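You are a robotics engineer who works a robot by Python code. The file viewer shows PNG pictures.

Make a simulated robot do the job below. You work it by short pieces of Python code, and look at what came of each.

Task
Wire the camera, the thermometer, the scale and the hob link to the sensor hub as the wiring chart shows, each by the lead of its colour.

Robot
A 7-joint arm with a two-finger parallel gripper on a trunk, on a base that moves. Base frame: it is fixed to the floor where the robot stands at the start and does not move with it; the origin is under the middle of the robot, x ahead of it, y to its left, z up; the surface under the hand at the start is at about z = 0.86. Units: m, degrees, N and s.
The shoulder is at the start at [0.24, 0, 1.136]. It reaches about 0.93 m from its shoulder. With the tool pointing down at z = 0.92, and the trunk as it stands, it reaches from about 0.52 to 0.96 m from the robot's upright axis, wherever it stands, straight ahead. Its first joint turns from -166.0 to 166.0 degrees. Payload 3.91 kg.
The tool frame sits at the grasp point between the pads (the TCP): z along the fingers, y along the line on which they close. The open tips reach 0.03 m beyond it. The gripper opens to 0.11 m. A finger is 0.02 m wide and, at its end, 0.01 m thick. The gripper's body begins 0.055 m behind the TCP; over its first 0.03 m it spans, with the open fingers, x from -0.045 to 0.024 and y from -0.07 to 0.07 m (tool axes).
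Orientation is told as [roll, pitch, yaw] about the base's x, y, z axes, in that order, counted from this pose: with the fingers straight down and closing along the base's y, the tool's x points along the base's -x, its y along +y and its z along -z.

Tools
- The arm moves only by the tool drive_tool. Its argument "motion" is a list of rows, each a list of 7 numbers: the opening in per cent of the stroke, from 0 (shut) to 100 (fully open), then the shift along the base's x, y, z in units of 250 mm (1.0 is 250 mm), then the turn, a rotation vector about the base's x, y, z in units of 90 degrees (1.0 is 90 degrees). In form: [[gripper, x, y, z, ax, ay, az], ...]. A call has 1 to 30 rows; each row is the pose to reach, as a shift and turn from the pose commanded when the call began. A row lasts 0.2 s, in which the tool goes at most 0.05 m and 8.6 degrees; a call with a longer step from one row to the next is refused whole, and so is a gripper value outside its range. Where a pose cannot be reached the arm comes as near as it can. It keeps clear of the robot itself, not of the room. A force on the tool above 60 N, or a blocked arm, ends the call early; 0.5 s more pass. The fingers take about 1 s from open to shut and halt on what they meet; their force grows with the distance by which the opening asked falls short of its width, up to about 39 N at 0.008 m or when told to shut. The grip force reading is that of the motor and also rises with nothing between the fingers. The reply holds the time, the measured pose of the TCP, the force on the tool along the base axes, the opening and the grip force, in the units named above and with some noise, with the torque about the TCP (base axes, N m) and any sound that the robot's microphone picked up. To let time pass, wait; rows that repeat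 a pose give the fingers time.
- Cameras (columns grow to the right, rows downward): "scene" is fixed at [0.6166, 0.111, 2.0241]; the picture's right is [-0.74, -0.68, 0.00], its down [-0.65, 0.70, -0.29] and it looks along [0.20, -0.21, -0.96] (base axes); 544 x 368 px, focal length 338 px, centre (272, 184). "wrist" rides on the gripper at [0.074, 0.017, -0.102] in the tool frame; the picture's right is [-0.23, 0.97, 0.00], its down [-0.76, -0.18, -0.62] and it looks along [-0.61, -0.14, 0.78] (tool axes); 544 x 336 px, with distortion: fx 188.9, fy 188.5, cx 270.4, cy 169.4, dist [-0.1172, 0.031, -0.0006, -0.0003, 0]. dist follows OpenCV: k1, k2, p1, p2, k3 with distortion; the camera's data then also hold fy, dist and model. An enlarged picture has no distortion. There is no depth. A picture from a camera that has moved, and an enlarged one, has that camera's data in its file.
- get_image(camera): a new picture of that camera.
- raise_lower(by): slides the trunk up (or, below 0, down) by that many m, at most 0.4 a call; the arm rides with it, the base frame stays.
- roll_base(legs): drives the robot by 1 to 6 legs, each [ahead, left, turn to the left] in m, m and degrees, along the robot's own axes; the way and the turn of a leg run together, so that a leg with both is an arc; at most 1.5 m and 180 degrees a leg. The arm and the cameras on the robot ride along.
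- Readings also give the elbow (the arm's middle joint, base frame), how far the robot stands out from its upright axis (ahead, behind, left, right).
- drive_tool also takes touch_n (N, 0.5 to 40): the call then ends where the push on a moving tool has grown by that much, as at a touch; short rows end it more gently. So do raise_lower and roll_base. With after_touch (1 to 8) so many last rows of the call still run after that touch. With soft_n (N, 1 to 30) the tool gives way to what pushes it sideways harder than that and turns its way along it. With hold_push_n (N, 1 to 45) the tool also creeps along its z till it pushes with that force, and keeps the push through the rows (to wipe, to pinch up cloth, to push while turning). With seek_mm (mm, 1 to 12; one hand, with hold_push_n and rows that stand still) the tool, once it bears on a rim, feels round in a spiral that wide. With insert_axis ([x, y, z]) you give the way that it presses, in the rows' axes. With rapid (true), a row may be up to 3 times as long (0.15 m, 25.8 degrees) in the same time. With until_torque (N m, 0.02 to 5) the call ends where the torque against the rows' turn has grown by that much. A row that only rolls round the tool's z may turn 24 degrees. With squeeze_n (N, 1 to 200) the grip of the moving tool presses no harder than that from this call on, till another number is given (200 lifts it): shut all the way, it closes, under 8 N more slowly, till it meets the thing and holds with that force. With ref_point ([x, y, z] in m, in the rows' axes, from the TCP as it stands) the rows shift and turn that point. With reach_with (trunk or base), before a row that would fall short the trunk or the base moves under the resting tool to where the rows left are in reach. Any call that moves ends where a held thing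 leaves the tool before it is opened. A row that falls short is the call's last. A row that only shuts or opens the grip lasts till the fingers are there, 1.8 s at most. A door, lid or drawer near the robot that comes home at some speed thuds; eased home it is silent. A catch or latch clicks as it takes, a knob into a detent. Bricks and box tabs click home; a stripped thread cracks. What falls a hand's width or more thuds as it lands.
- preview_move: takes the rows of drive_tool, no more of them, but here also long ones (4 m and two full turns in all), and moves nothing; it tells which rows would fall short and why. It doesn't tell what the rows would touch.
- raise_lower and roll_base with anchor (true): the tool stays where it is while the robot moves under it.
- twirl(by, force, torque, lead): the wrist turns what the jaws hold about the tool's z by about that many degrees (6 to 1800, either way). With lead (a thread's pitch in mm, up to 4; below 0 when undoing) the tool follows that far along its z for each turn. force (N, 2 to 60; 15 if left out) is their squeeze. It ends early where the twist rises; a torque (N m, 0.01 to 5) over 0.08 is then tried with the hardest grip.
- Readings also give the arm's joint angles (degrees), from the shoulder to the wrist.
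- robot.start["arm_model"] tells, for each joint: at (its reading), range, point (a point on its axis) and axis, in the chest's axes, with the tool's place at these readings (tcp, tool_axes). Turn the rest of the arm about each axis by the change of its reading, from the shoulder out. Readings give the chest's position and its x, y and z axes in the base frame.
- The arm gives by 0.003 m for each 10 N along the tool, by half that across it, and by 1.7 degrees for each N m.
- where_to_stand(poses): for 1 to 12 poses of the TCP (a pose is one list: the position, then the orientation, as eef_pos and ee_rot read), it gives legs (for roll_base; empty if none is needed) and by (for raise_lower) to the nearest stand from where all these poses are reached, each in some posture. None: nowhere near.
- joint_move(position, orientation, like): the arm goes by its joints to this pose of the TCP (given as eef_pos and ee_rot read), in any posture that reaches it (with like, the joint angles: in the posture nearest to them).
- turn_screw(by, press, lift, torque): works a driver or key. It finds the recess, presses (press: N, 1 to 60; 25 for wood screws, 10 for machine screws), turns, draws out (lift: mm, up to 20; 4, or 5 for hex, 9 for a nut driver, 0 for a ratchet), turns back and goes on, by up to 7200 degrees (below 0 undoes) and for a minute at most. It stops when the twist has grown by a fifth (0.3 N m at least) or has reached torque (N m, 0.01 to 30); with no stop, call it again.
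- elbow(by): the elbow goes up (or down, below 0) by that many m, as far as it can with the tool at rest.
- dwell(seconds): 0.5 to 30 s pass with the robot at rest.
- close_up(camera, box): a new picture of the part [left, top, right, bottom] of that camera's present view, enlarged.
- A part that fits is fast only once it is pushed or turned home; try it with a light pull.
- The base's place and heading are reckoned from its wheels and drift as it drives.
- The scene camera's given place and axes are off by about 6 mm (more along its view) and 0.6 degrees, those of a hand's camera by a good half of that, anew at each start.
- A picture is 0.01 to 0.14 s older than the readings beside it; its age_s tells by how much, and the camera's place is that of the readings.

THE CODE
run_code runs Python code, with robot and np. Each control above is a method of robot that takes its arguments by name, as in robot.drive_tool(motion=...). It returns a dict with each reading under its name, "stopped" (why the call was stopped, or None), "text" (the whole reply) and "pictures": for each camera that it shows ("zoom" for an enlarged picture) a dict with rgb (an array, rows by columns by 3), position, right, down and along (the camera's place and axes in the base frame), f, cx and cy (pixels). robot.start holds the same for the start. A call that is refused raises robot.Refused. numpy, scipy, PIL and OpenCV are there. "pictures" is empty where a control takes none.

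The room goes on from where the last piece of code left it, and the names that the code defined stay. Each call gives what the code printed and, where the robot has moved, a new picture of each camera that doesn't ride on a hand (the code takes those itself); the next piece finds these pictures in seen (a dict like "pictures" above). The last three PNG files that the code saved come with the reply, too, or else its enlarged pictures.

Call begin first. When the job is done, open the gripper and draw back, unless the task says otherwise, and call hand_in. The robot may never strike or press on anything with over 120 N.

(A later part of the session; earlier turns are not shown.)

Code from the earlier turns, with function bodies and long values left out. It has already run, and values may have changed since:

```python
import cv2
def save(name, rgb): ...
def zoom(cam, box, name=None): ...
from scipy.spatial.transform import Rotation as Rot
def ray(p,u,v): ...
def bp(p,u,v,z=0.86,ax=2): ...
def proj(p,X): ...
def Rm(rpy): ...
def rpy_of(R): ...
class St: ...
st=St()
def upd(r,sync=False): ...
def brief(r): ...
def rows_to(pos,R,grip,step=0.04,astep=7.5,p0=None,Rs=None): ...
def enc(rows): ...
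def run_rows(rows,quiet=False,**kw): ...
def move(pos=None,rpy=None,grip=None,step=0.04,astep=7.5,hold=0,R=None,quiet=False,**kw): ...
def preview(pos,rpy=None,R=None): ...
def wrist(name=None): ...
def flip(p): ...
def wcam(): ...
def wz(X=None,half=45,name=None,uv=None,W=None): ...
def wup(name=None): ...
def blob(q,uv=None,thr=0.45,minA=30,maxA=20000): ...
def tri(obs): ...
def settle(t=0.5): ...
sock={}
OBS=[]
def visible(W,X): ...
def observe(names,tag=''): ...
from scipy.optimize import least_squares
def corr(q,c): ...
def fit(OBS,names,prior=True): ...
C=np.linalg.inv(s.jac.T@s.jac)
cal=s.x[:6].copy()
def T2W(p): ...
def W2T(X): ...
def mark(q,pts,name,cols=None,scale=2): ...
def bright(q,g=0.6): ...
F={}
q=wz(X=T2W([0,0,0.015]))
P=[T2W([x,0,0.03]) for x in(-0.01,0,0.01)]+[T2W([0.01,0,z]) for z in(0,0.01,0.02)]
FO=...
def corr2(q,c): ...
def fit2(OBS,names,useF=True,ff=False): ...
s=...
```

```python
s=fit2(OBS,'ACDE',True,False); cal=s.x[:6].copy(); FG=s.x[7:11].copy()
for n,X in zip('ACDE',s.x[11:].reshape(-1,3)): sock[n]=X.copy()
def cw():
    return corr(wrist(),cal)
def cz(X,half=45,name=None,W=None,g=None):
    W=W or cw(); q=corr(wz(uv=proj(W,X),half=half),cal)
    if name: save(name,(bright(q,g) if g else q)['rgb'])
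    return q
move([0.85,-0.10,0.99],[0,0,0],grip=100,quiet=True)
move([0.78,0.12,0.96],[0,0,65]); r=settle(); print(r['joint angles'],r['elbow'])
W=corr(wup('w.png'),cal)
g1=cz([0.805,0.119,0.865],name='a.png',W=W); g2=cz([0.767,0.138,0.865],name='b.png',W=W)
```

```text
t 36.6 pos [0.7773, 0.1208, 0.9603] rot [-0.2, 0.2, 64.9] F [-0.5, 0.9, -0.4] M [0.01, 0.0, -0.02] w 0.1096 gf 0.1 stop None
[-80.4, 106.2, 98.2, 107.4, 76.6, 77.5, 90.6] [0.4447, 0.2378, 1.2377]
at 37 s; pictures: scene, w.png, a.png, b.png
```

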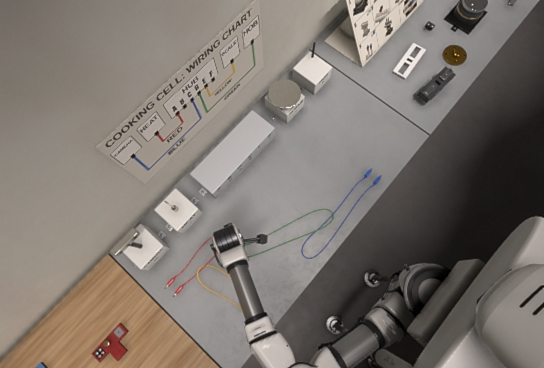

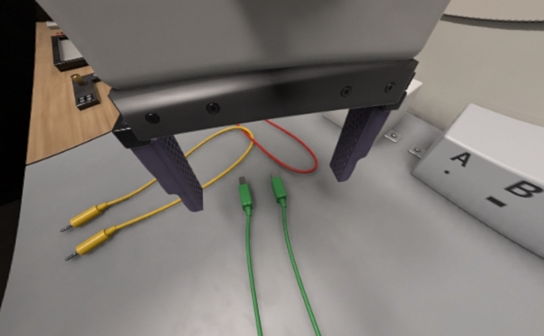

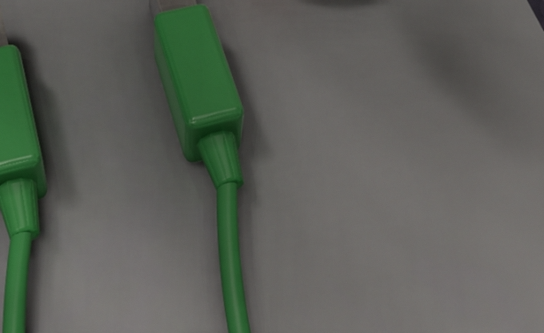

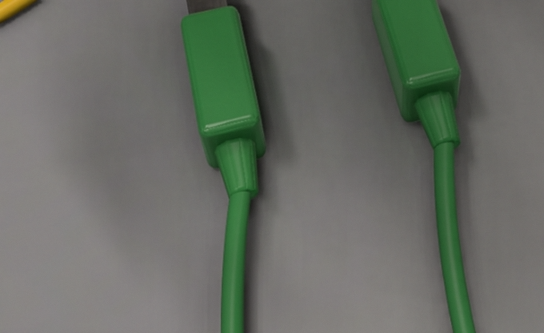

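```python
gA=bp(g1,200,65,0.872); gB=bp(g2,220,65,0.872); print(gA,gB)
gA[2]=gB[2]=0.867
G=dict(A=[cz(gA,name=None)],B=[cz(gB)])
move([0.79,0.14,0.93],[0,-20,155]); r=settle(); print(r['joint angles'],r['elbow'])
W=corr(wup(),cal); G['A'].append(cz(gA,name='a.png',W=W,g=0.7)); G['B'].append(cz(gB,W=W))
move([0.785,0.13,0.93],[0,-20,230]); r=settle(); print(r['joint angles'],r['elbow'])
W=corr(wup(),cal); G['A'].append(cz(gA,name='b.png',W=W,g=0.7)); G['B'].append(cz(gB,name='c.png',W=W,g=0.7))
```

```text
[0.8058 0.1416 0.872 ] [0.7689 0.1589 0.872 ]
t 40.2 pos [0.7891, 0.1414, 0.9314] rot [0.0, -20.0, 154.9] F [0.0, 0.6, -0.3] M [-0.01, -0.01, -0.02] w 0.1096 gf 0.0 stop None
[-65.7, 108.5, 110.9, 93.3, 72.9, 88.9, 4.1] [0.5223, 0.2036, 1.239]
t 43.3 pos [0.7848, 0.1308, 0.9298] rot [-0.4, -19.8, -129.7] F [-0.3, 0.0, 0.1] M [-0.01, -0.05, -0.04] w 0.1096 gf 0.1 stop None
[-71.8, 108.6, 112.1, 90.5, 52.7, 79.5, -56.7] [0.4895, 0.2165, 1.2404]
at 44 s; pictures: scene, a.png, b.png, c.png
```

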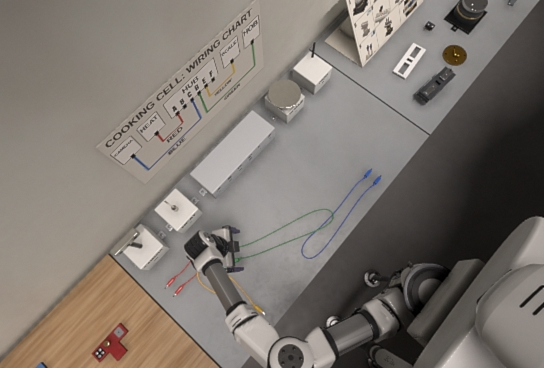

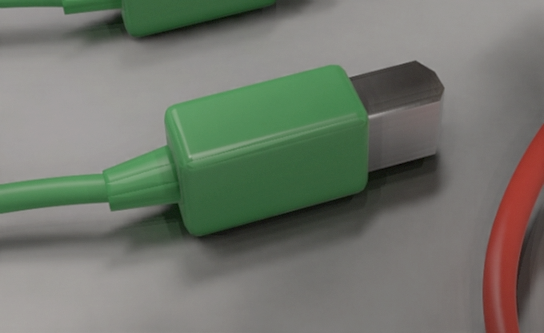

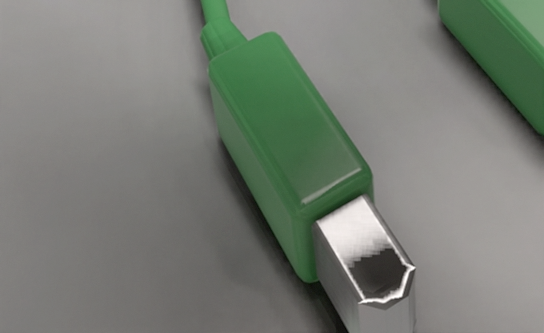

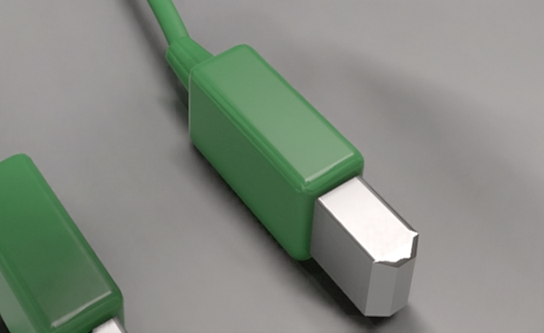

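```python
# socket sizes
for o in OBS[-3:]+OBS[4:7]+OBS[9:10]:
    q=corr(o['q'],cal); q['rgb']=o['img']; b=blob(q,o['uv']); vv,uu=np.nonzero(b[3])
    P=np.array([bp(q,u,v,sock[o['n']][0],0) for u,v in zip(uu[::2],vv[::2])])
    print(o['n'],'size y,z',np.ptp(P[:,1])*1000,np.ptp(P[:,2])*1000,'by moments',P[:,1].std()*12**.5*1000,P[:,2].std()*12**.5*1000)
mark(bright(G['A'][1],0.7),[],'a.png'); mark(bright(G['A'][0],0.7),[],'b.png'); mark(bright(G['A'][2],0.7),[],'c.png')
```

```text
A size y,z 4.455970700334822 4.093756384191405 by moments 3.937039190478585 3.681074611123441
C size y,z 13.103109729680401 5.5291318626703445 by moments 13.017977262191195 5.468118328915732
D size y,z 12.64419149693291 8.85184424928509 by moments 12.651929173789545 8.78268534445268
A size y,z 4.516872202538144 4.161049936188488 by moments 3.961020440026459 3.715295252435064
C size y,z 13.203802553569899 5.620908174689299 by moments 13.142378810333307 5.529603072629022
D size y,z 12.733579621384743 8.940807004767626 by moments 12.736617530160892 8.824348316992824
E size y,z 4.2683646986020065 3.8984449120214038 by moments 3.7492391904738827 3.5518446648392628
at 44 s; pictures: a.png, b.png, c.png
```

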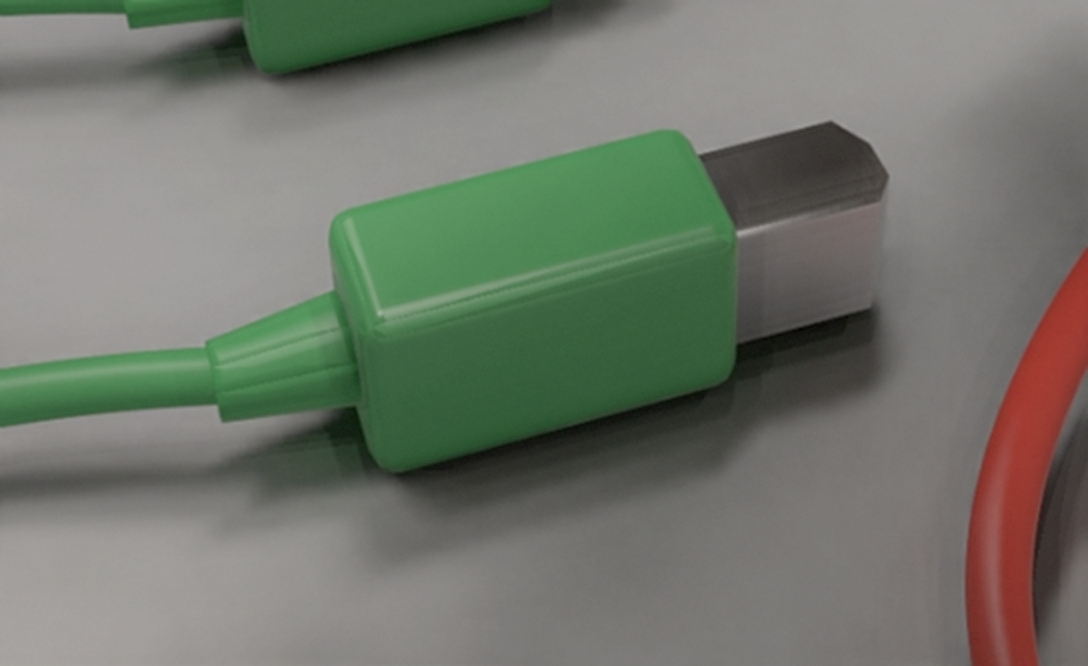

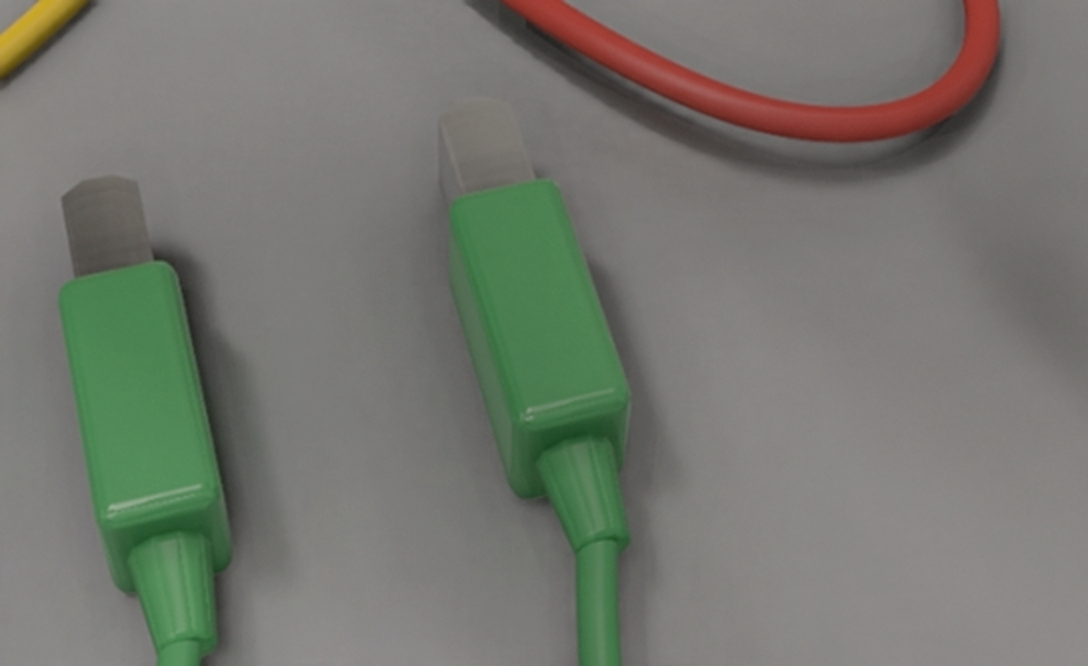

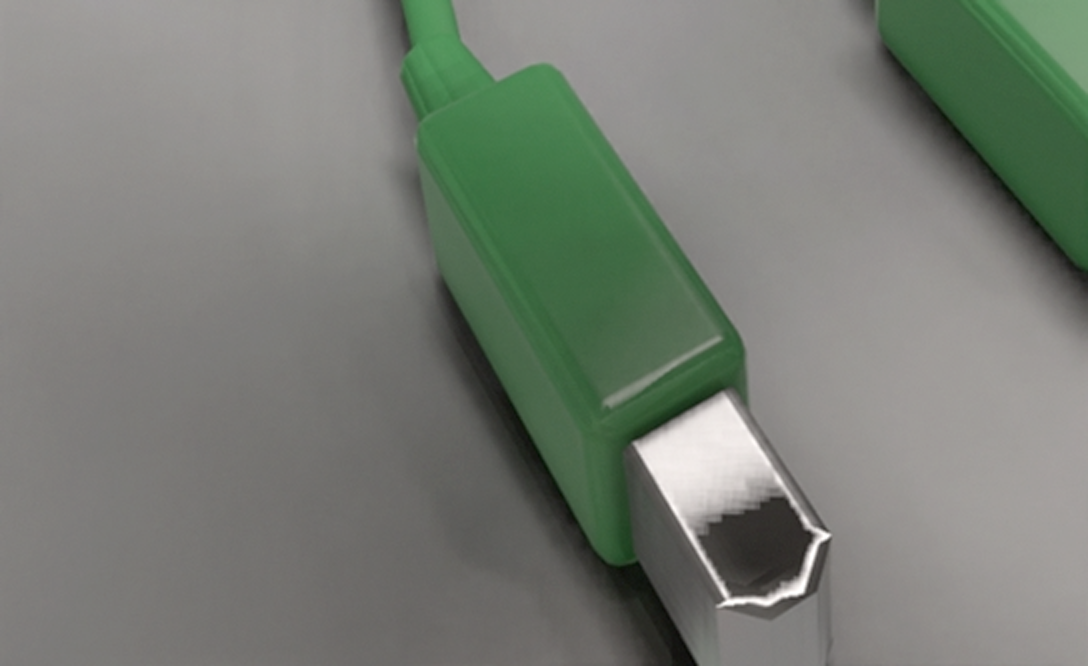

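```python
def h(uv): return (np.array(uv,float)+0.5)/2-0.5
a0,a1,a2=G['A']
pr=tri([(a0,h((512,105))),(a1,h((882,203))),(a2,h((718,605)))]); pl=tri([(a0,h((441,120))),(a1,h((832,122))),(a2,h((830,537)))])
print(pr,pl,np.linalg.norm(pr[0]-pl[0]))
br=tri([(a1,h((735,232))),(a2,h((635,445)))]); print(br, np.linalg.norm(br[0]-pr[0]))
def vert_drop(q,X,uv):
    o,d=ray(q,*uv); t=((X-o)[:2]@d[:2])/(d[:2]@d[:2]); return o+t*d
print('metal bottom',vert_drop(a1,pr[0],h((872,306))))
c1=tri([(a0,h((628,395))),(a1,h((383,330)))]); c2=tri([(a0,h((520,420))),(a1,h((335,220)))]); print(c1,c2,np.linalg.norm(c1[0]-c2[0]))
print('body bottom',vert_drop(a1,c1[0],h((392,470))))
print('front',bp(a1,*h((730,232)),c1[0][2]))
```

```text
(array([0.8179, 0.1636, 0.873 ]), [np.float64(1.37), np.float64(0.69), np.float64(1.24)]) (array([0.8107, 0.1667, 0.8731]), [np.float64(1.38), np.float64(0.56), np.float64(1.17)]) 0.007862855771255013
(array([0.8125, 0.1545, 0.873 ]), [np.float64(0.54), np.float64(0.54)]) 0.010549419074394405
metal bottom [0.8184 0.1639 0.8618]
(array([0.8045, 0.128 , 0.8752]), [np.float64(1.05), np.float64(1.05)]) (array([0.7946, 0.1319, 0.875 ]), [np.float64(0.52), np.float64(0.52)]) 0.010572930183819631
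body bottom [0.8047 0.1284 0.8606]
front [0.8141 0.1528 0.8752]
at 44 s; pictures: none, as the robot has not moved
```

```python
move([0.79,0.10,0.97],[0,0,150],quiet=True)
move([0.86,0.05,0.93],[0,0,69],grip=20); 
move([0.86,0.05,0.900],quiet=True); r=settle(); brief(r)
r=move([0.86,0.05,0.882],step=0.001,touch_n=2.5); print(r['text'])
r=settle(); brief(r)
move([0.86,0.05,0.93])
```

```text
t 49.1 pos [0.8587, 0.0512, 0.9297] rot [0.1, 0.0, 68.7] F [0.6, 0.0, -0.9] M [-0.04, -0.04, 0.0] w 0.0218 gf 0.0 stop None
t 50.3 pos [0.8587, 0.0503, 0.8978] rot [0.2, -0.2, 69.0] F [-0.4, -1.0, 0.1] M [-0.03, -0.03, 0.02] w 0.0218 gf 0.0 stop None
t 53.6 pos [0.8595, 0.0499, 0.8902] rot [0.2, -0.2, 69.0] F [-0.2, 0.4, 0.1] M [-0.01, 0.0, 0.0] w 0.0218 gf 0.1 stop stopped in row 14: the force on the tool changed by as much as was asked; the commanded pose now lies on the row's line, as far along as the tool got
time: 53.6
eef_pos: [0.8595, 0.0499, 0.8902]
ee_rot: [0.2, -0.2, 69.0]
force: [-0.2, 0.4, 0.1]
moment: [-0.01, 0.0, 0.0]
width: 0.0218
gripper_force: 0.1
joint angles: [-63.1, 97.3, 103.2, 96.3, 84.0, 76.4, 79.3]
elbow: [0.5436, 0.202, 1.1746]
joints allow a turn about the tool's z of: [90.0, -260.0]
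trunk travel left (down, up): [-0.654, 0.028]
robot x, y, heading: [0.1084, -0.0967, -0.1]
stands out: [0.81, 0.34, 0.376, 0.34]
chest position: [0.2496, -0.0985, 1.1392]
chest axes: [[1.0, -0.0019, 0.0], [0.0019, 1.0, 0.0], [0.0, 0.0, 1.0]]
stopped in row 14: the force on the tool changed by as much as was asked; the commanded pose now lies on the row's line, as far along as the tool got
t 54.1 pos [0.8596, 0.05, 0.8902] rot [0.2, -0.2, 69.0] F [-0.3, 0.0, 0.4] M [0.02, 0.05, 0.03] w 0.0218 gf 0.0 stop None
t 54.7 pos [0.8597, 0.0507, 0.9312] rot [0.1, -0.2, 69.0] F [-0.4, -0.2, 0.5] M [0.04, 0.0, 0.03] w 0.0218 gf 0.1 stop None
at 55 s; pictures: scene
```

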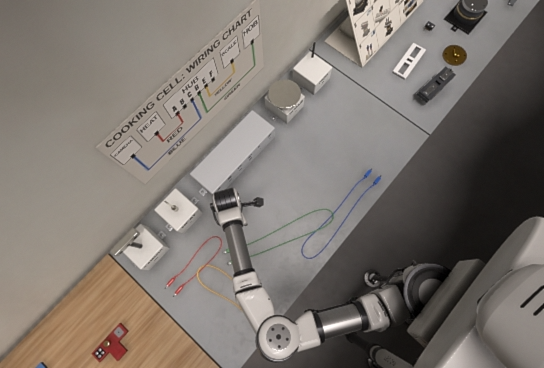

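```python
ZT=0.860
def cur(): return np.array(st.r['eef_pos']),Rm(st.r['ee_rot'])
def fine(tol=0.0004,atol=0.3,n=3,quiet=True,**kw):
    for i in range(n):
        p,R=cur(); e=st.pos-p; rv=Rot.from_matrix(st.R@R.T).as_rotvec()
        if np.linalg.norm(e)<tol and np.degrees(np.linalg.norm(rv))<atol: break
        if np.linalg.norm(e)>0.008: print('fine: too far',e); break
        row=[st.grip]+list(e/0.25*0.85)+list(np.degrees(rv)/90*0.85)
        r=robot.drive_tool(motion=[[float(x) for x in row]]*2,**kw); st.r=r
        if r['stopped']: upd(r); brief(r); break
    if not quiet: brief(st.r)
    return st.r
def hv(deg): a=np.radians(deg); return np.array([np.cos(a),np.sin(a),0.]),np.array([-np.sin(a),np.cos(a),0.])
def projN(q,P):
    X=P-q['position']; x=X@q['right']/(X@q['along']); y=X@q['down']/(X@q['along'])
    if q.get('dist') is not None and np.any(q.get('dist')):
        k1,k2,p1,p2,k3=q['dist']; r2=x*x+y*y; s_=1+k1*r2+k2*r2*r2
        x,y=x*s_+2*p1*x*y+p2*(r2+2*x*x), y*s_+p1*(r2+2*y*y)+2*p2*x*y
    return q['cx']+q['f']*x, q['cy']+q.get('fy',q['f'])*y
def ortho(q,C,hd,name=None,hw=35,hh=35,ppm=10,g=0.7,ax=None,grid=5):
    f,l=hv(hd) if ax is None else ax
    a=(np.arange(2*hh*ppm)-hh*ppm)/ppm/1000; b=(np.arange(2*hw*ppm)-hw*ppm)/ppm/1000
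    P=np.array(C)[None,None]-a[:,None,None]*f-b[None,:,None]*l
    u,v=projN(q,P); im=cv2.remap(bright(q,g)['rgb'],u.astype(np.float32),v.astype(np.float32),cv2.INTER_CUBIC)
    raw=im.copy(); ov=im.copy()
    for k in range(-100,101,grid):
        col=(255,0,255) if k==0 else (0,255,255)
        cv2.line(ov,(hw*ppm-k*ppm,0),(hw*ppm-k*ppm,2*hh*ppm),col,1); cv2.line(ov,(0,hh*ppm-k*ppm),(2*hw*ppm,hh*ppm-k*ppm),col,1)
    im=cv2.addWeighted(im,0.7,ov,0.3,0)
    for k in range(-100,101,10):
        cv2.putText(im,str(k),(hw*ppm-k*ppm+2,12),0,0.4,(255,255,0),1); cv2.putText(im,str(k),(2,hh*ppm-k*ppm-2),0,0.4,(255,255,0),1)
    if name: save(name,im)
    return im
def boxpts(C,hd,L,Wd,H,roll=0,off=0,pitch=0):
    Rb=Rot.from_euler('xyz',[roll,pitch,hd],degrees=True).as_matrix()
    return np.array([np.array(C)+Rb@np.array([off+sx*L/2,sy*Wd/2,sz*H/2]) for sx in(-1,1) for sy in(-1,1) for sz in(-1,1)])
def drawbox(im,q,P,col,scale=2):
    uv=[(proj(q,X)+0.5)*scale-0.5 for X in P]
    for i in range(8):
        for k in(1,2,4):
            if not i&k: cv2.line(im,tuple(int(round(x)) for x in uv[i]),tuple(int(round(x)) for x in uv[i|k]),col,1,cv2.LINE_AA)
def big(q,g=0.7,scale=2): return cv2.resize(bright(q,g)['rgb'],None,fx=scale,fy=scale,interpolation=cv2.INTER_CUBIC).copy()
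f,l=hv(69.4); CA=np.array([0.8044,0.1424,0.868])
move(CA+f*0.03+[0,0,0.07],[0,0,69.4],grip=70,quiet=True); fine(quiet=False); settle()
q=cz(CA,half=60); ortho(q,[CA[0],CA[1],0.8755],69.4,'a.png',hw=50)
im=big(q); drawbox(im,q,boxpts(CA,69.4,.028,.0115,.0155),(255,0,0)); save('b.png',im)
```

```text
t 58.3 pos [0.8163, 0.1709, 0.9366] rot [0.2, -0.2, 69.5] F [0.2, -0.1, -0.6] M [-0.01, 0.01, -0.02] w 0.0768 gf 0.1 stop None
at 59 s; pictures: scene, a.png, b.png
```

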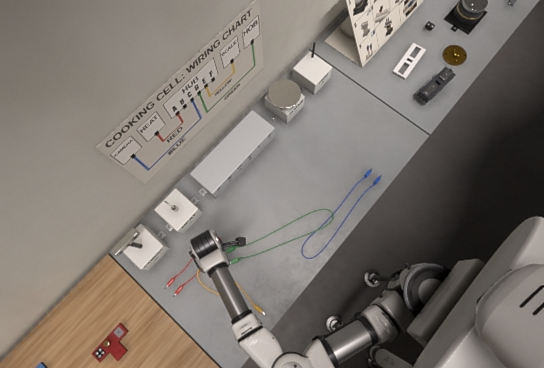

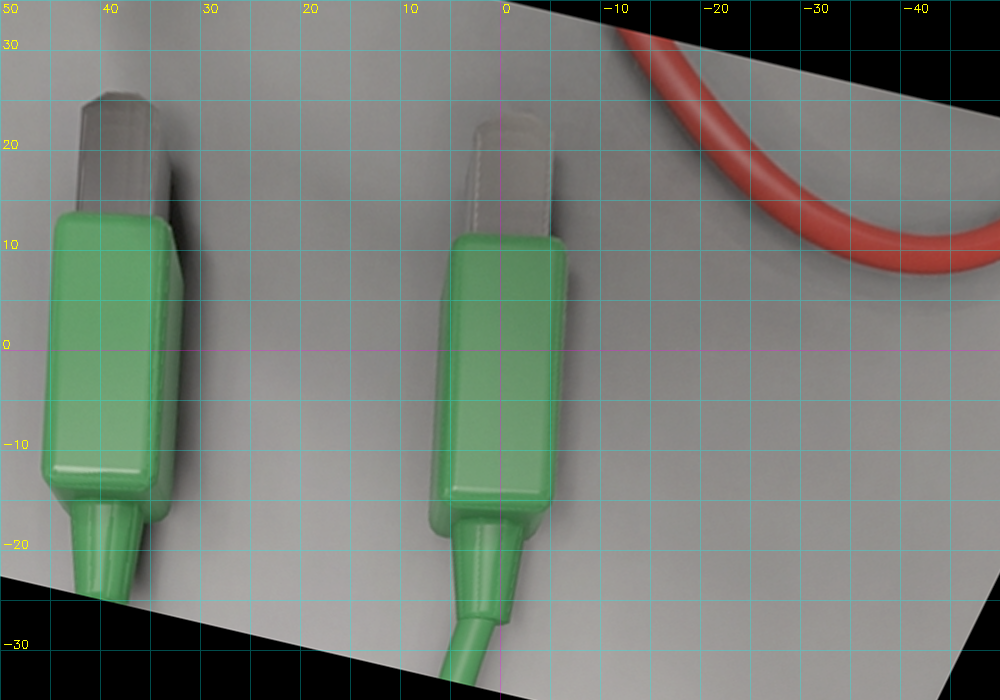

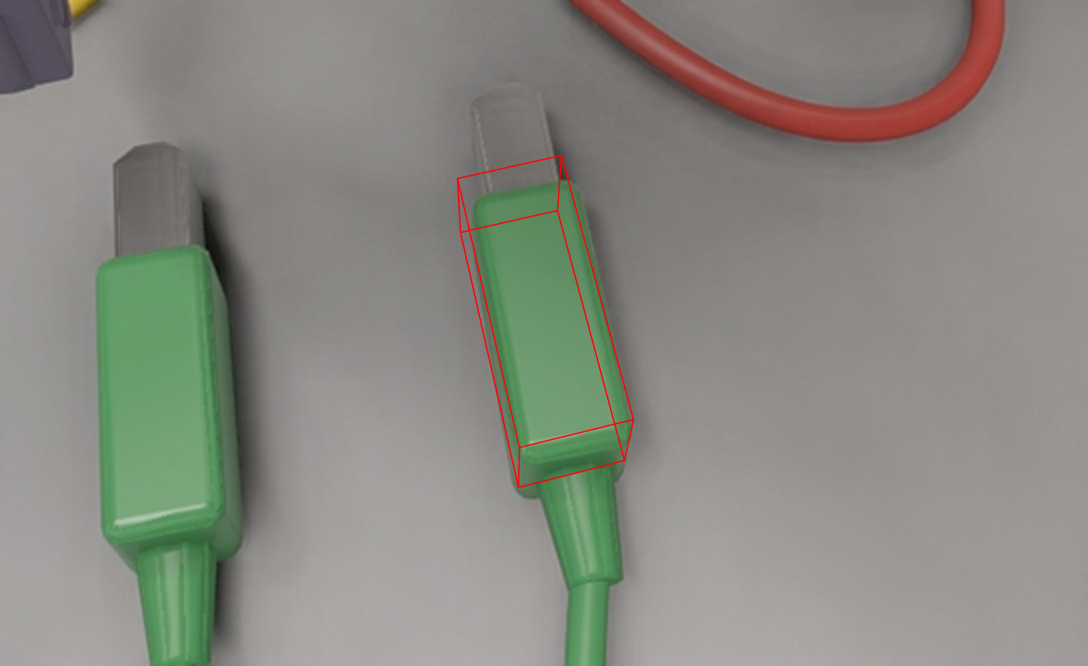

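```python
f,l=hv(69.4); CB=CA+l*0.0395; CA=CA-f*0.002; hA=66.7
def tip_over(C,hd,side,w,H,h0,opening=0.045,th1=70,yaw=None):
    # side=-1: falls to the plug's right; +1: to its left
    f,l=hv(hd); u=side*l; piv=np.array([C[0],C[1],ZT])+u*w/2
    def tcp(cu,cz_): return piv+u*(cu+opening/2)+[0,0,cz_+0.030]
    g=opening/0.11*100; R=Rm([0,0,hd if yaw is None else yaw])
    move(tcp(-w-0.004,0.035),R=R,grip=g,quiet=True,hold=2)
    move(tcp(-w-0.004,h0),step=0.005,hold=1,touch_n=4); fine(n=2,quiet=False); print('aim',st.pos)
    rad=np.hypot(w,h0); p0=np.arctan2(h0,-w)
    rows=[(g,tcp(-w-0.004+0.001*i,h0),R) for i in range(1,5)]
    rows+=[(g,tcp(rad*np.cos(p0-t),rad*np.sin(p0-t)),R) for t in np.radians(np.linspace(5,th1,14))]
    return run_rows(rows,touch_n=5)
r=tip_over(CA,hA,-1,0.0115,0.0155,0.011)
q=cz(CA,half=60,name='a.png',g=0.7)
move(st.pos+[0,0,0.03],step=0.01); settle()
q=cz(CA,half=60,name='b.png',g=0.7)
```

```text
t 61.0 pos [0.8157, 0.1358, 0.9] rot [0.1, -0.2, 66.6] F [-0.2, -0.2, 0.6] M [0.05, 0.0, -0.01] w 0.0448 gf 0.0 stop None
t 61.9 pos [0.8159, 0.1352, 0.9009] rot [-0.5, 0.1, 67.0] F [0.1, 0.2, -0.2] M [-0.03, 0.03, 0.0] w 0.0448 gf 0.0 stop None
aim [0.8154 0.1355 0.901 ]
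t 65.9 pos [0.8347, 0.127, 0.9048] rot [-0.3, 0.1, 67.0] F [0.8, 0.1, 0.2] M [-0.01, -0.01, -0.01] w 0.0448 gf 0.0 stop None
t 67.2 pos [0.8349, 0.1276, 0.9352] rot [-0.4, 0.0, 67.0] F [0.5, -0.6, -0.4] M [0.01, 0.01, 0.03] w 0.0448 gf 0.0 stop None
at 68 s; pictures: scene, a.png, b.png
```

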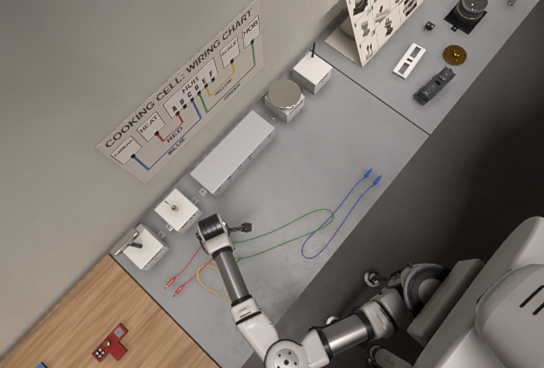

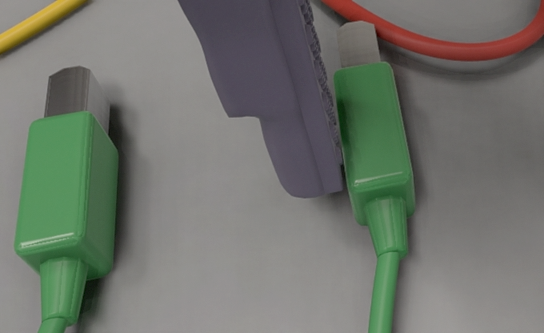

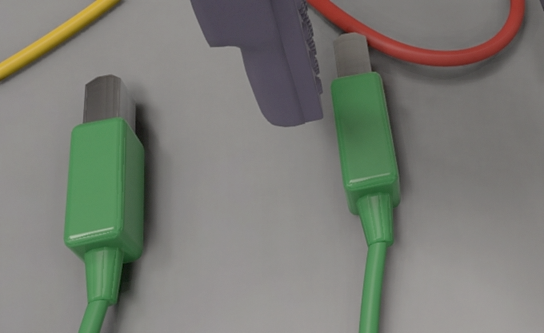

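```python
f,l=hv(hA); CA=CA-l*0.016
move(CA+f*0.03+[0,0,0.07],[0,0,hA],grip=50,quiet=True); settle()
q=cz(CA,half=60); ortho(q,[CA[0],CA[1],0.8755],hA,'a.png',hw=40)
def rollR(hd,th,R=None):
    f,l=hv(hd); return Rot.from_rotvec(f*np.radians(th)).as_matrix()@(Rm([0,0,hd]) if R is None else R)
for th in (52,-52):
    R=rollR(hA,th); preview(CA+[0,0,0.004]-R[:,2]*0.03,R=R)
```

```text
every row is in reach
every row is in reach
at 69 s; pictures: scene, a.png
```

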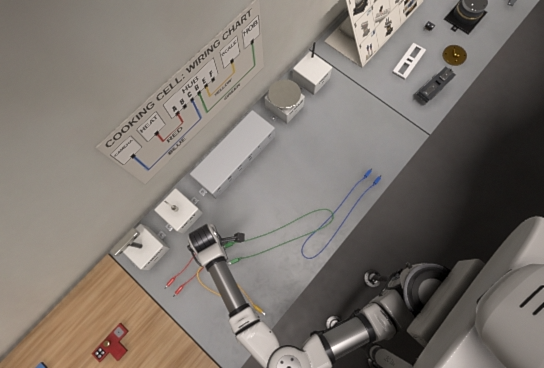

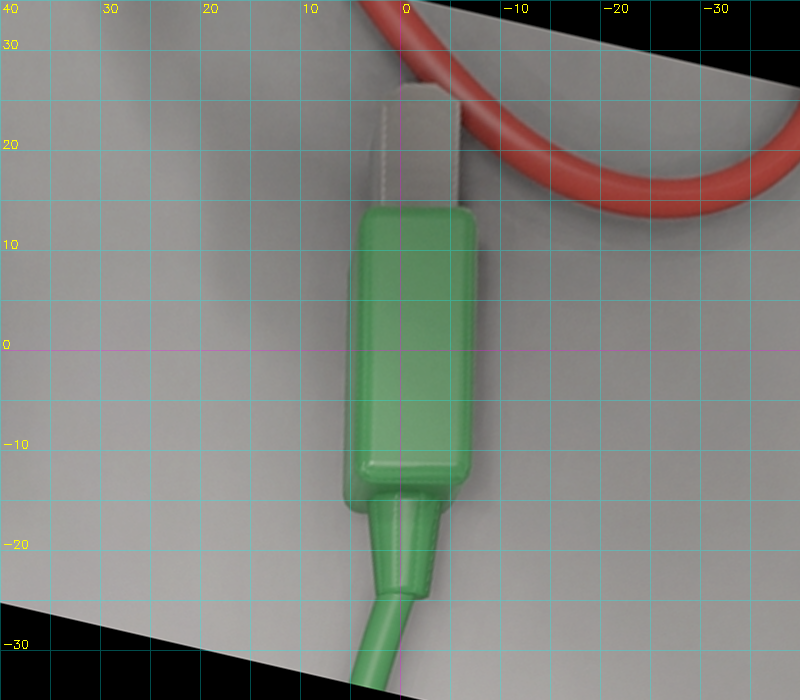

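```python
CA=CA-l*0.0015+f*0.0005; hA=66.0
def approach(C,hd,tipz,opening,along=0.0):
    f,l=hv(hd); P=np.array([C[0],C[1],ZT+0.030+tipz])+f*along
    move(P+[0,0,0.03],[0,0,hd],grip=opening/0.11*100,quiet=True,hold=2)
    move(P,step=0.005,hold=1,touch_n=4,quiet=True); fine(n=2,quiet=False); print('aim',P)
approach(CA,hA,0.0075,0.028)
cz(T2W([0,0,0.03]),name='a.png',g=0.7)
r=move(grip=0,hold=3)
cz(T2W([0,0,0.03]),name='b.png',g=0.7)
```

```text
t 72.6 pos [0.8219, 0.1341, 0.8972] rot [0.3, 0.0, 66.1] F [0.0, 0.7, -0.1] M [0.05, 0.02, 0.04] w 0.0278 gf 0.2 stop None
aim [0.82   0.1341 0.8975]
t 74.2 pos [0.8217, 0.1343, 0.8973] rot [0.3, 0.0, 66.1] F [-1.0, 0.8, -0.3] M [0.01, 0.0, 0.01] w 0.0106 gf 39.1 stop None
at 74 s; pictures: scene, a.png, b.png
```

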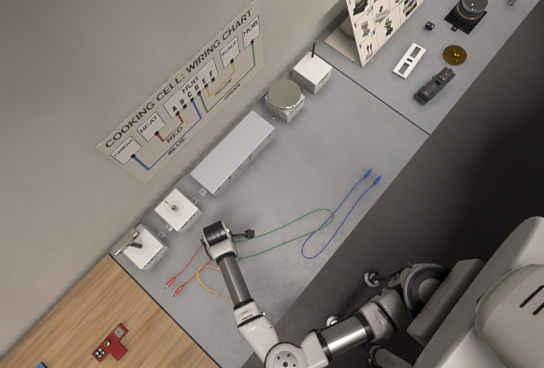

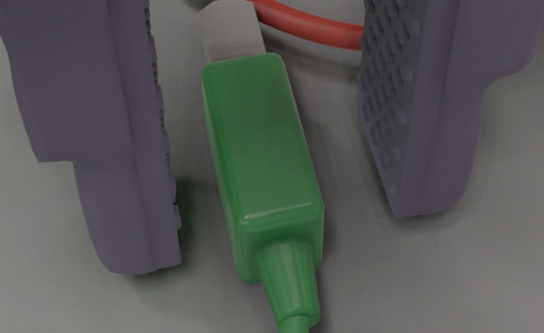

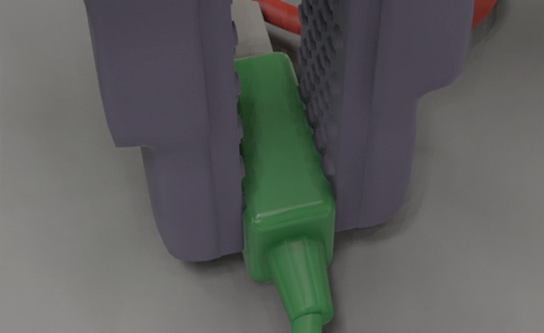

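```python
move(st.pos+[0,0,0.05],step=0.02,quiet=True)
move([0.87,-0.05,0.96],[0,0,10],step=0.025,quiet=True)
move([0.84,-0.30,0.93],[0,0,0],step=0.025)
wup('w.png'); print(st.r['joint angles'])
p=zoom('scene',[200,120,400,300],'a.png')
```

```text
t 80.1 pos [0.8425, -0.3011, 0.9297] rot [0.1, 0.0, -0.1] F [0.1, 0.6, 0.9] M [-0.02, -0.01, 0.01] w 0.0106 gf 39.3 stop None
[-25.5, 97.7, 97.6, 96.5, 83.1, 81.9, 110.0]
at 80 s; pictures: scene, w.png, a.png
```

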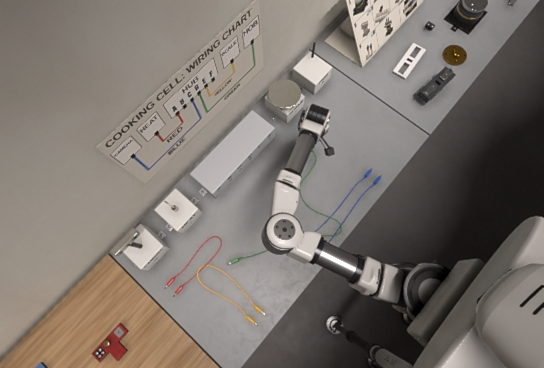

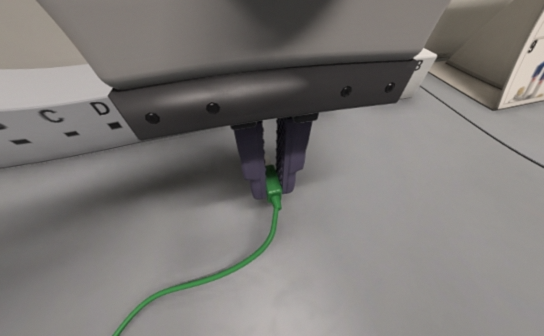

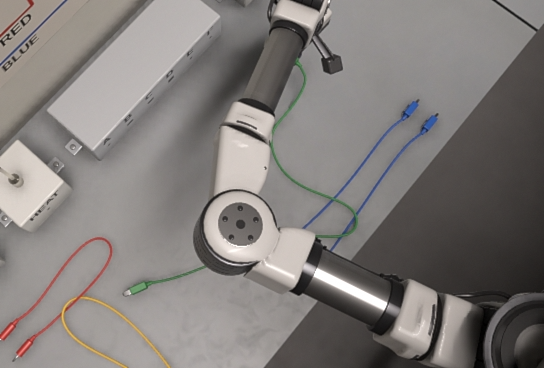

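```python
def move_about(ref_t,Xw,R,grip=None,astep=6,step=0.02,hold=0,quiet=False,**kw):
    # bring tool-fixed point ref_t to Xw with orientation R, the point going straight
    ref_t=np.array(ref_t); X0=st.pos+st.R@ref_t; grip=st.grip if grip is None else grip
    rows=rows_to(Xw,R,grip,step,astep,p0=X0); rows=[(g,P-Ri@ref_t,Ri) for g,P,Ri in rows]; rows+=[rows[-1]]*hold
    return run_rows(rows,quiet=quiet,**kw)
piv=np.array([0,-0.00575,0.0373]); R=rollR(0,52)
preview(np.array([0.84,-0.305,0.86])-R@piv,R=R)
r=move_about(piv,[0.84,-0.305,0.885],R); print(r['joint angles'],r['elbow'])
wup('w.png')
```

```text
every row is in reach
t 83.1 pos [0.8412, -0.3315, 0.9109] rot [52.0, 0.1, 0.0] F [-0.3, 0.5, 0.4] M [0.01, 0.02, -0.04] w 0.0106 gf 39.0 stop None
[11.3, 100.4, 125.3, 67.3, 81.8, 112.1, 110.1] [0.6959, -0.2009, 1.1855]
at 83 s; pictures: scene, w.png
```

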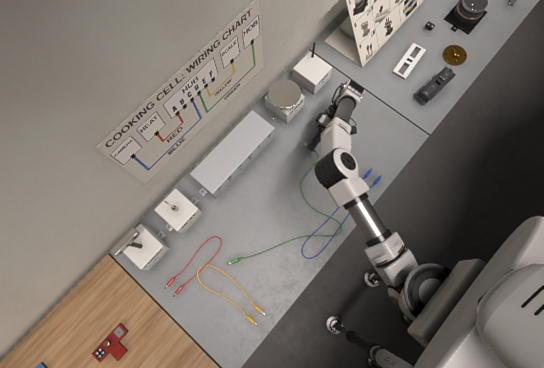

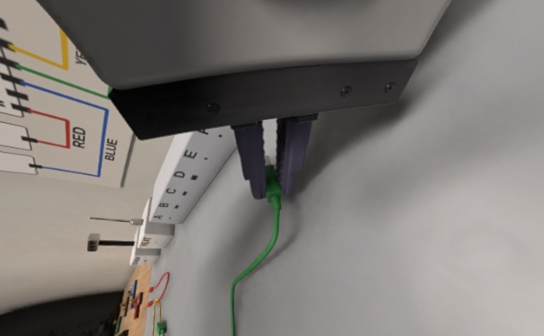

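```python
move(st.pos+[0,0,-0.015],step=0.005,touch_n=3,quiet=True)
r=move(st.pos+[0,0,-0.013],step=0.001,touch_n=2); print('pivot',T2W(piv))
cz(T2W([0,0,0.03]),name='a.png',g=0.7)
move(st.pos+[0,0,0.002],quiet=True)
move(grip=0.0145/0.11*100,hold=3)
cz(T2W([0,0,0.03]),name='b.png',g=0.7)
X=T2W([0,0,0.03])
move(st.pos+[0,-0.022,0],step=0.002,touch_n=5); settle()
cz(X,name='c.png',g=0.7)
```

```text
t 86.6 pos [0.8414, -0.3326, 0.8921] rot [52.0, 0.1, 0.0] F [-0.1, 0.6, 1.0] M [0.04, 0.03, 0.02] w 0.0107 gf 38.9 stop stopped in row 8: the force on the tool changed by as much as was asked; the commanded pose now lies on the row's line, as far along as the tool got
pivot [ 0.8414 -0.3067  0.8646]
t 88.0 pos [0.8406, -0.3313, 0.8933] rot [52.3, -0.2, 0.1] F [0.5, 0.3, -0.6] M [0.01, 0.06, -0.03] w 0.015 gf 0.4 stop None
t 90.8 pos [0.8418, -0.3543, 0.8929] rot [52.3, -0.2, 0.2] F [0.0, -0.3, -0.4] M [-0.04, -0.03, 0.01] w 0.015 gf 0.0 stop None
at 91 s; pictures: scene, a.png, b.png, c.png
```

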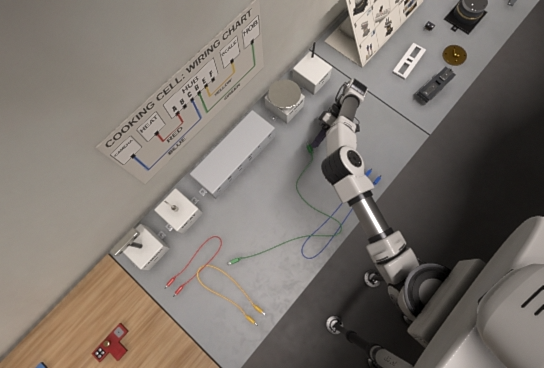

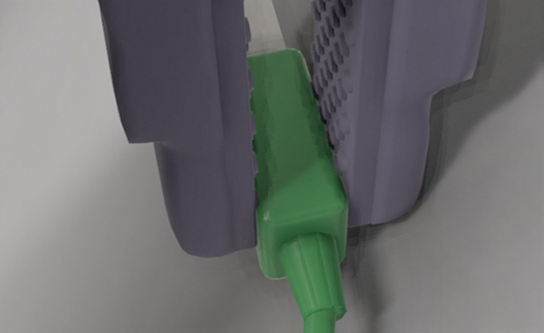

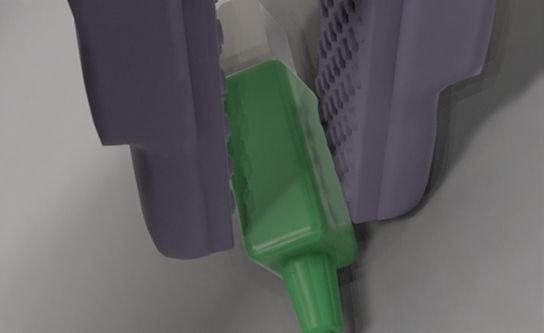

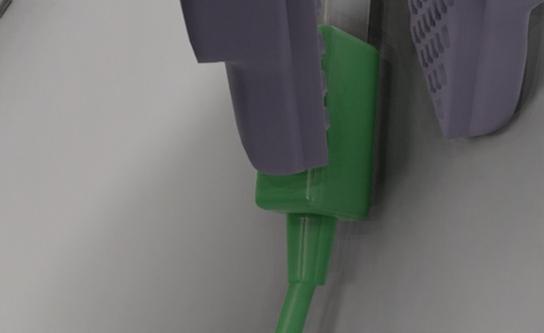

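```python
X=np.array([0.84,-0.31,0.868])
move(st.pos+[0,0,0.03],step=0.01,quiet=True)
move([0.87,-0.31,0.94],[0,0,0],grip=50); settle()
q=cz(X,half=60,name='b.png',g=0.7); ortho(q,[X[0],X[1],0.8755],0,'a.png',hw=40)
```

```text
t 94.4 pos [0.8685, -0.3106, 0.9392] rot [0.3, -0.1, -0.1] F [-0.3, -0.3, 0.5] M [0.02, 0.0, 0.0] w 0.0548 gf 0.1 stop None
at 95 s; pictures: scene, b.png, a.png
```

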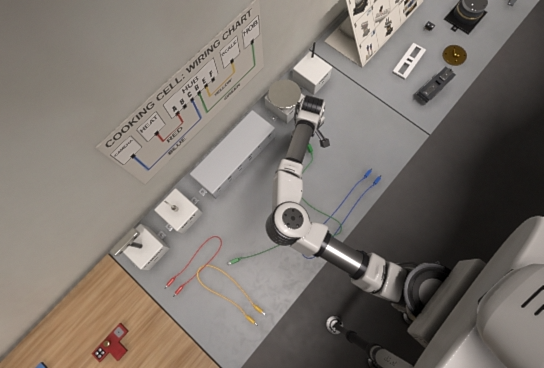

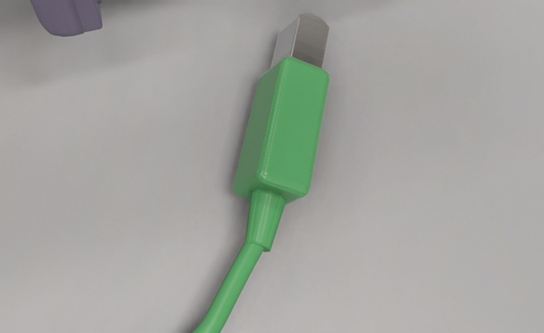

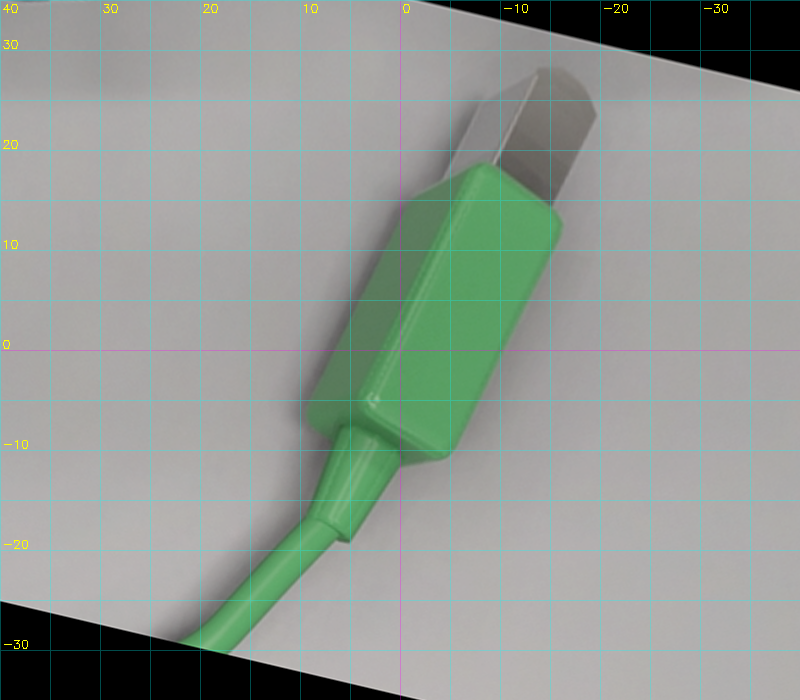

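```python
qa=q
settle(4)
q=cz(X,half=60,name='a.png',g=0.7)
move([0.84,-0.31,0.915],[0,-25,-27],grip=70); settle()
qb=cz(X,half=45,name='b.png',g=0.7)
p=zoom('scene',[200,120,400,300],'c.png')
```

```text
t 100.2 pos [0.8393, -0.3084, 0.9134] rot [0.4, -25.1, -27.1] F [0.4, -0.4, 0.5] M [0.01, -0.01, 0.01] w 0.0768 gf 0.1 stop None
at 101 s; pictures: scene, a.png, b.png, c.png
```

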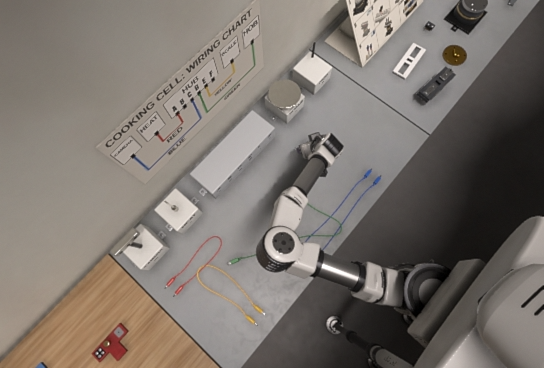

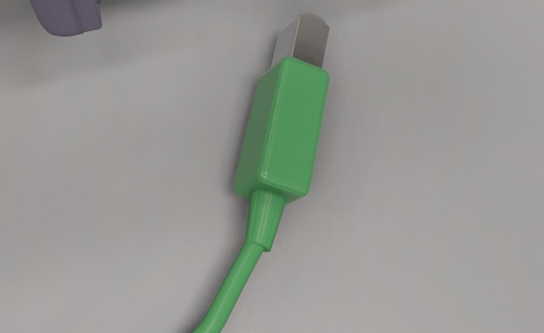

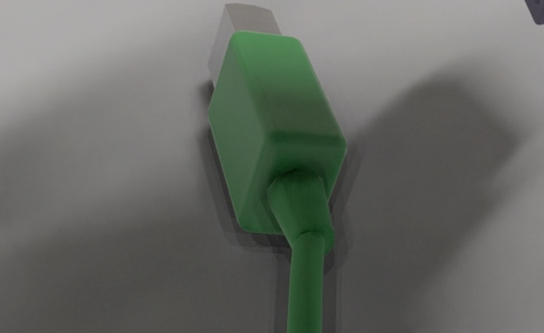

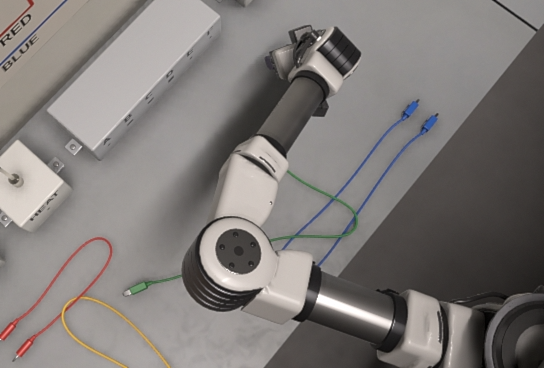

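```python
from scipy.optimize import minimize
def cmask(rgb,col):
    x=cv2.GaussianBlur(rgb,(0,0),0.8).astype(float)+2; r,g,b=x[...,0],x[...,1],x[...,2]; s_=r+g+b
    if col=='green': v=(g-np.maximum(r,b))/s_; return np.clip((v-0.02)/0.06,0,1)
    if col=='blue': v=(b-np.maximum(r,g))/s_; return np.clip((v-0.06)/0.06,0,1)
    if col=='red': v=(r-np.maximum(g,b))/s_; return np.clip((v-0.05)/0.08,0,1)
    if col=='yellow': v=(np.minimum(r,g)-b)/s_; return np.clip((v-0.05)/0.08,0,1)
_sph=np.array([[np.cos(a)*np.cos(e),np.sin(a)*np.cos(e),np.sin(e)] for a in np.radians(np.arange(0,360,30)) for e in np.radians([-90,-60,-30,0,30,60,90])])
def rbox(L,Wd,H,r,x0=0):
    return np.concatenate([np.array([x0+sx*(L/2-r),sy*(Wd/2-r),sz*(H/2-r)])+r*_sph for sx in(-1,1) for sy in(-1,1) for sz in(-1,1)])
def cone(x0,r0,x1,r1):
    a=np.radians(np.arange(0,360,15)); return np.concatenate([np.c_[np.full(len(a),x),r*np.cos(a),r*np.sin(a)] for x,r in((x0,r0),(x1,r1))])
def Rp(p): return Rot.from_euler('xyz',[p[4],p[5],p[3]],degrees=True).as_matrix()   # p=x,y,z,hd,roll,pitch
def sil(q,parts,C,R):
    m=np.zeros(q['rgb'].shape[:2],np.uint8)
    for P in parts:
        u,v=projN(q,C+P@R.T); hull=cv2.convexHull(np.c_[u,v].astype(np.float32))[:,0]
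        cv2.fillConvexPoly(m,np.round(hull*16).astype(np.int32),255,cv2.LINE_AA,4)
    return m/255.
def model(d): # L,w,H
    L,w,H=d[:3]; return [rbox(L,w,H,0.0013),cone(-L/2,d[3],-L/2-0.0105,0.0027)]
def fitpose(qs,col,p0,d,free=(0,1,2,3,4,5),dfree=(),mdl=None,rest=False,name=None):
    mdl=mdl or model; p0=np.array(p0,float); d=np.array(d,float); sc=np.array([.001,.001,.001,2,4,2]); Ms=[cmask(q['rgb'],col) for q in qs]
    def un(x):
        p=p0.copy(); dd=d.copy(); p[list(free)]+=x[:len(free)]*sc[list(free)]; dd[list(dfree)]+=x[len(free):]*0.0005
        if rest: p[2]=ZT-(mdl(dd)[0]@Rp(p).T)[:,2].min()
        return p,dd
    x=np.zeros(len(free)+len(dfree))
    for sig,dil in((5,61),(1.5,21)):
        p,dd=un(x); Wt=[];Mb=[]
        for q,M in zip(qs,Ms):
            w_=cv2.dilate(sil(q,mdl(dd),p[:3],Rp(p)),np.ones((dil,dil)))
            w_*=1-sil(q,[cone(-dd[0]/2-0.009,0.007,-dd[0]/2-0.03,0.012)],p[:3],Rp(p)); Wt.append(w_[::2,::2]); Mb.append(cv2.GaussianBlur(M,(0,0),sig)[::2,::2])
        def res(x):
            p,dd=un(x); parts=mdl(dd); return np.concatenate([((cv2.GaussianBlur(sil(q,parts,p[:3],Rp(p)),(0,0),sig)[::2,::2]-M)*w_)[w_>0] for q,M,w_ in zip(qs,Mb,Wt)])
        def jac(x):
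            return np.array([(res(x+e*0.2)-res(x-e*0.2))/0.4 for e in np.eye(len(x))]).T
        s_=least_squares(res,x,jac=jac,max_nfev=15); x=s_.x
    p,dd=un(x)
    if name:
        ims=[]
        for q in qs:
            im=bright(q,0.7)['rgb'].copy()
            for P in mdl(dd):
                cs,_=cv2.findContours((sil(q,[P],p[:3],Rp(p))>0.5).astype(np.uint8),cv2.RETR_EXTERNAL,cv2.CHAIN_APPROX_NONE); cv2.drawContours(im,cs,-1,(255,0,255),1)
            ims.append(im)
        save(name,np.hstack(ims))
    print('pose',p,'dims',dd*1000,'cost',round(s_.cost,1)); return p,dd
dG=[0.027,0.0115,0.0155,0.0037]
p,dG=fitpose(G['A'],'green',[0.8044,0.1424,0.868,67,0,0],dG,dfree=(0,1,2,3),name='a.png')
pA,_=fitpose([q,qb],'green',[0.8435,-0.3125,0.869,-27,25,0],dG,name='b.png')
```

```text
pose [ 0.8042  0.142   0.8674 67.2195 -1.7087  2.2868] dims [27.2653 11.2499 17.6265  4.1152] cost 806.5
pose [  0.8448  -0.314    0.8687 -26.1218  21.4313  -0.1412] dims [27.2653 11.2499 17.6265  4.1152] cost 33.8
at 101 s; pictures: a.png, b.png
```

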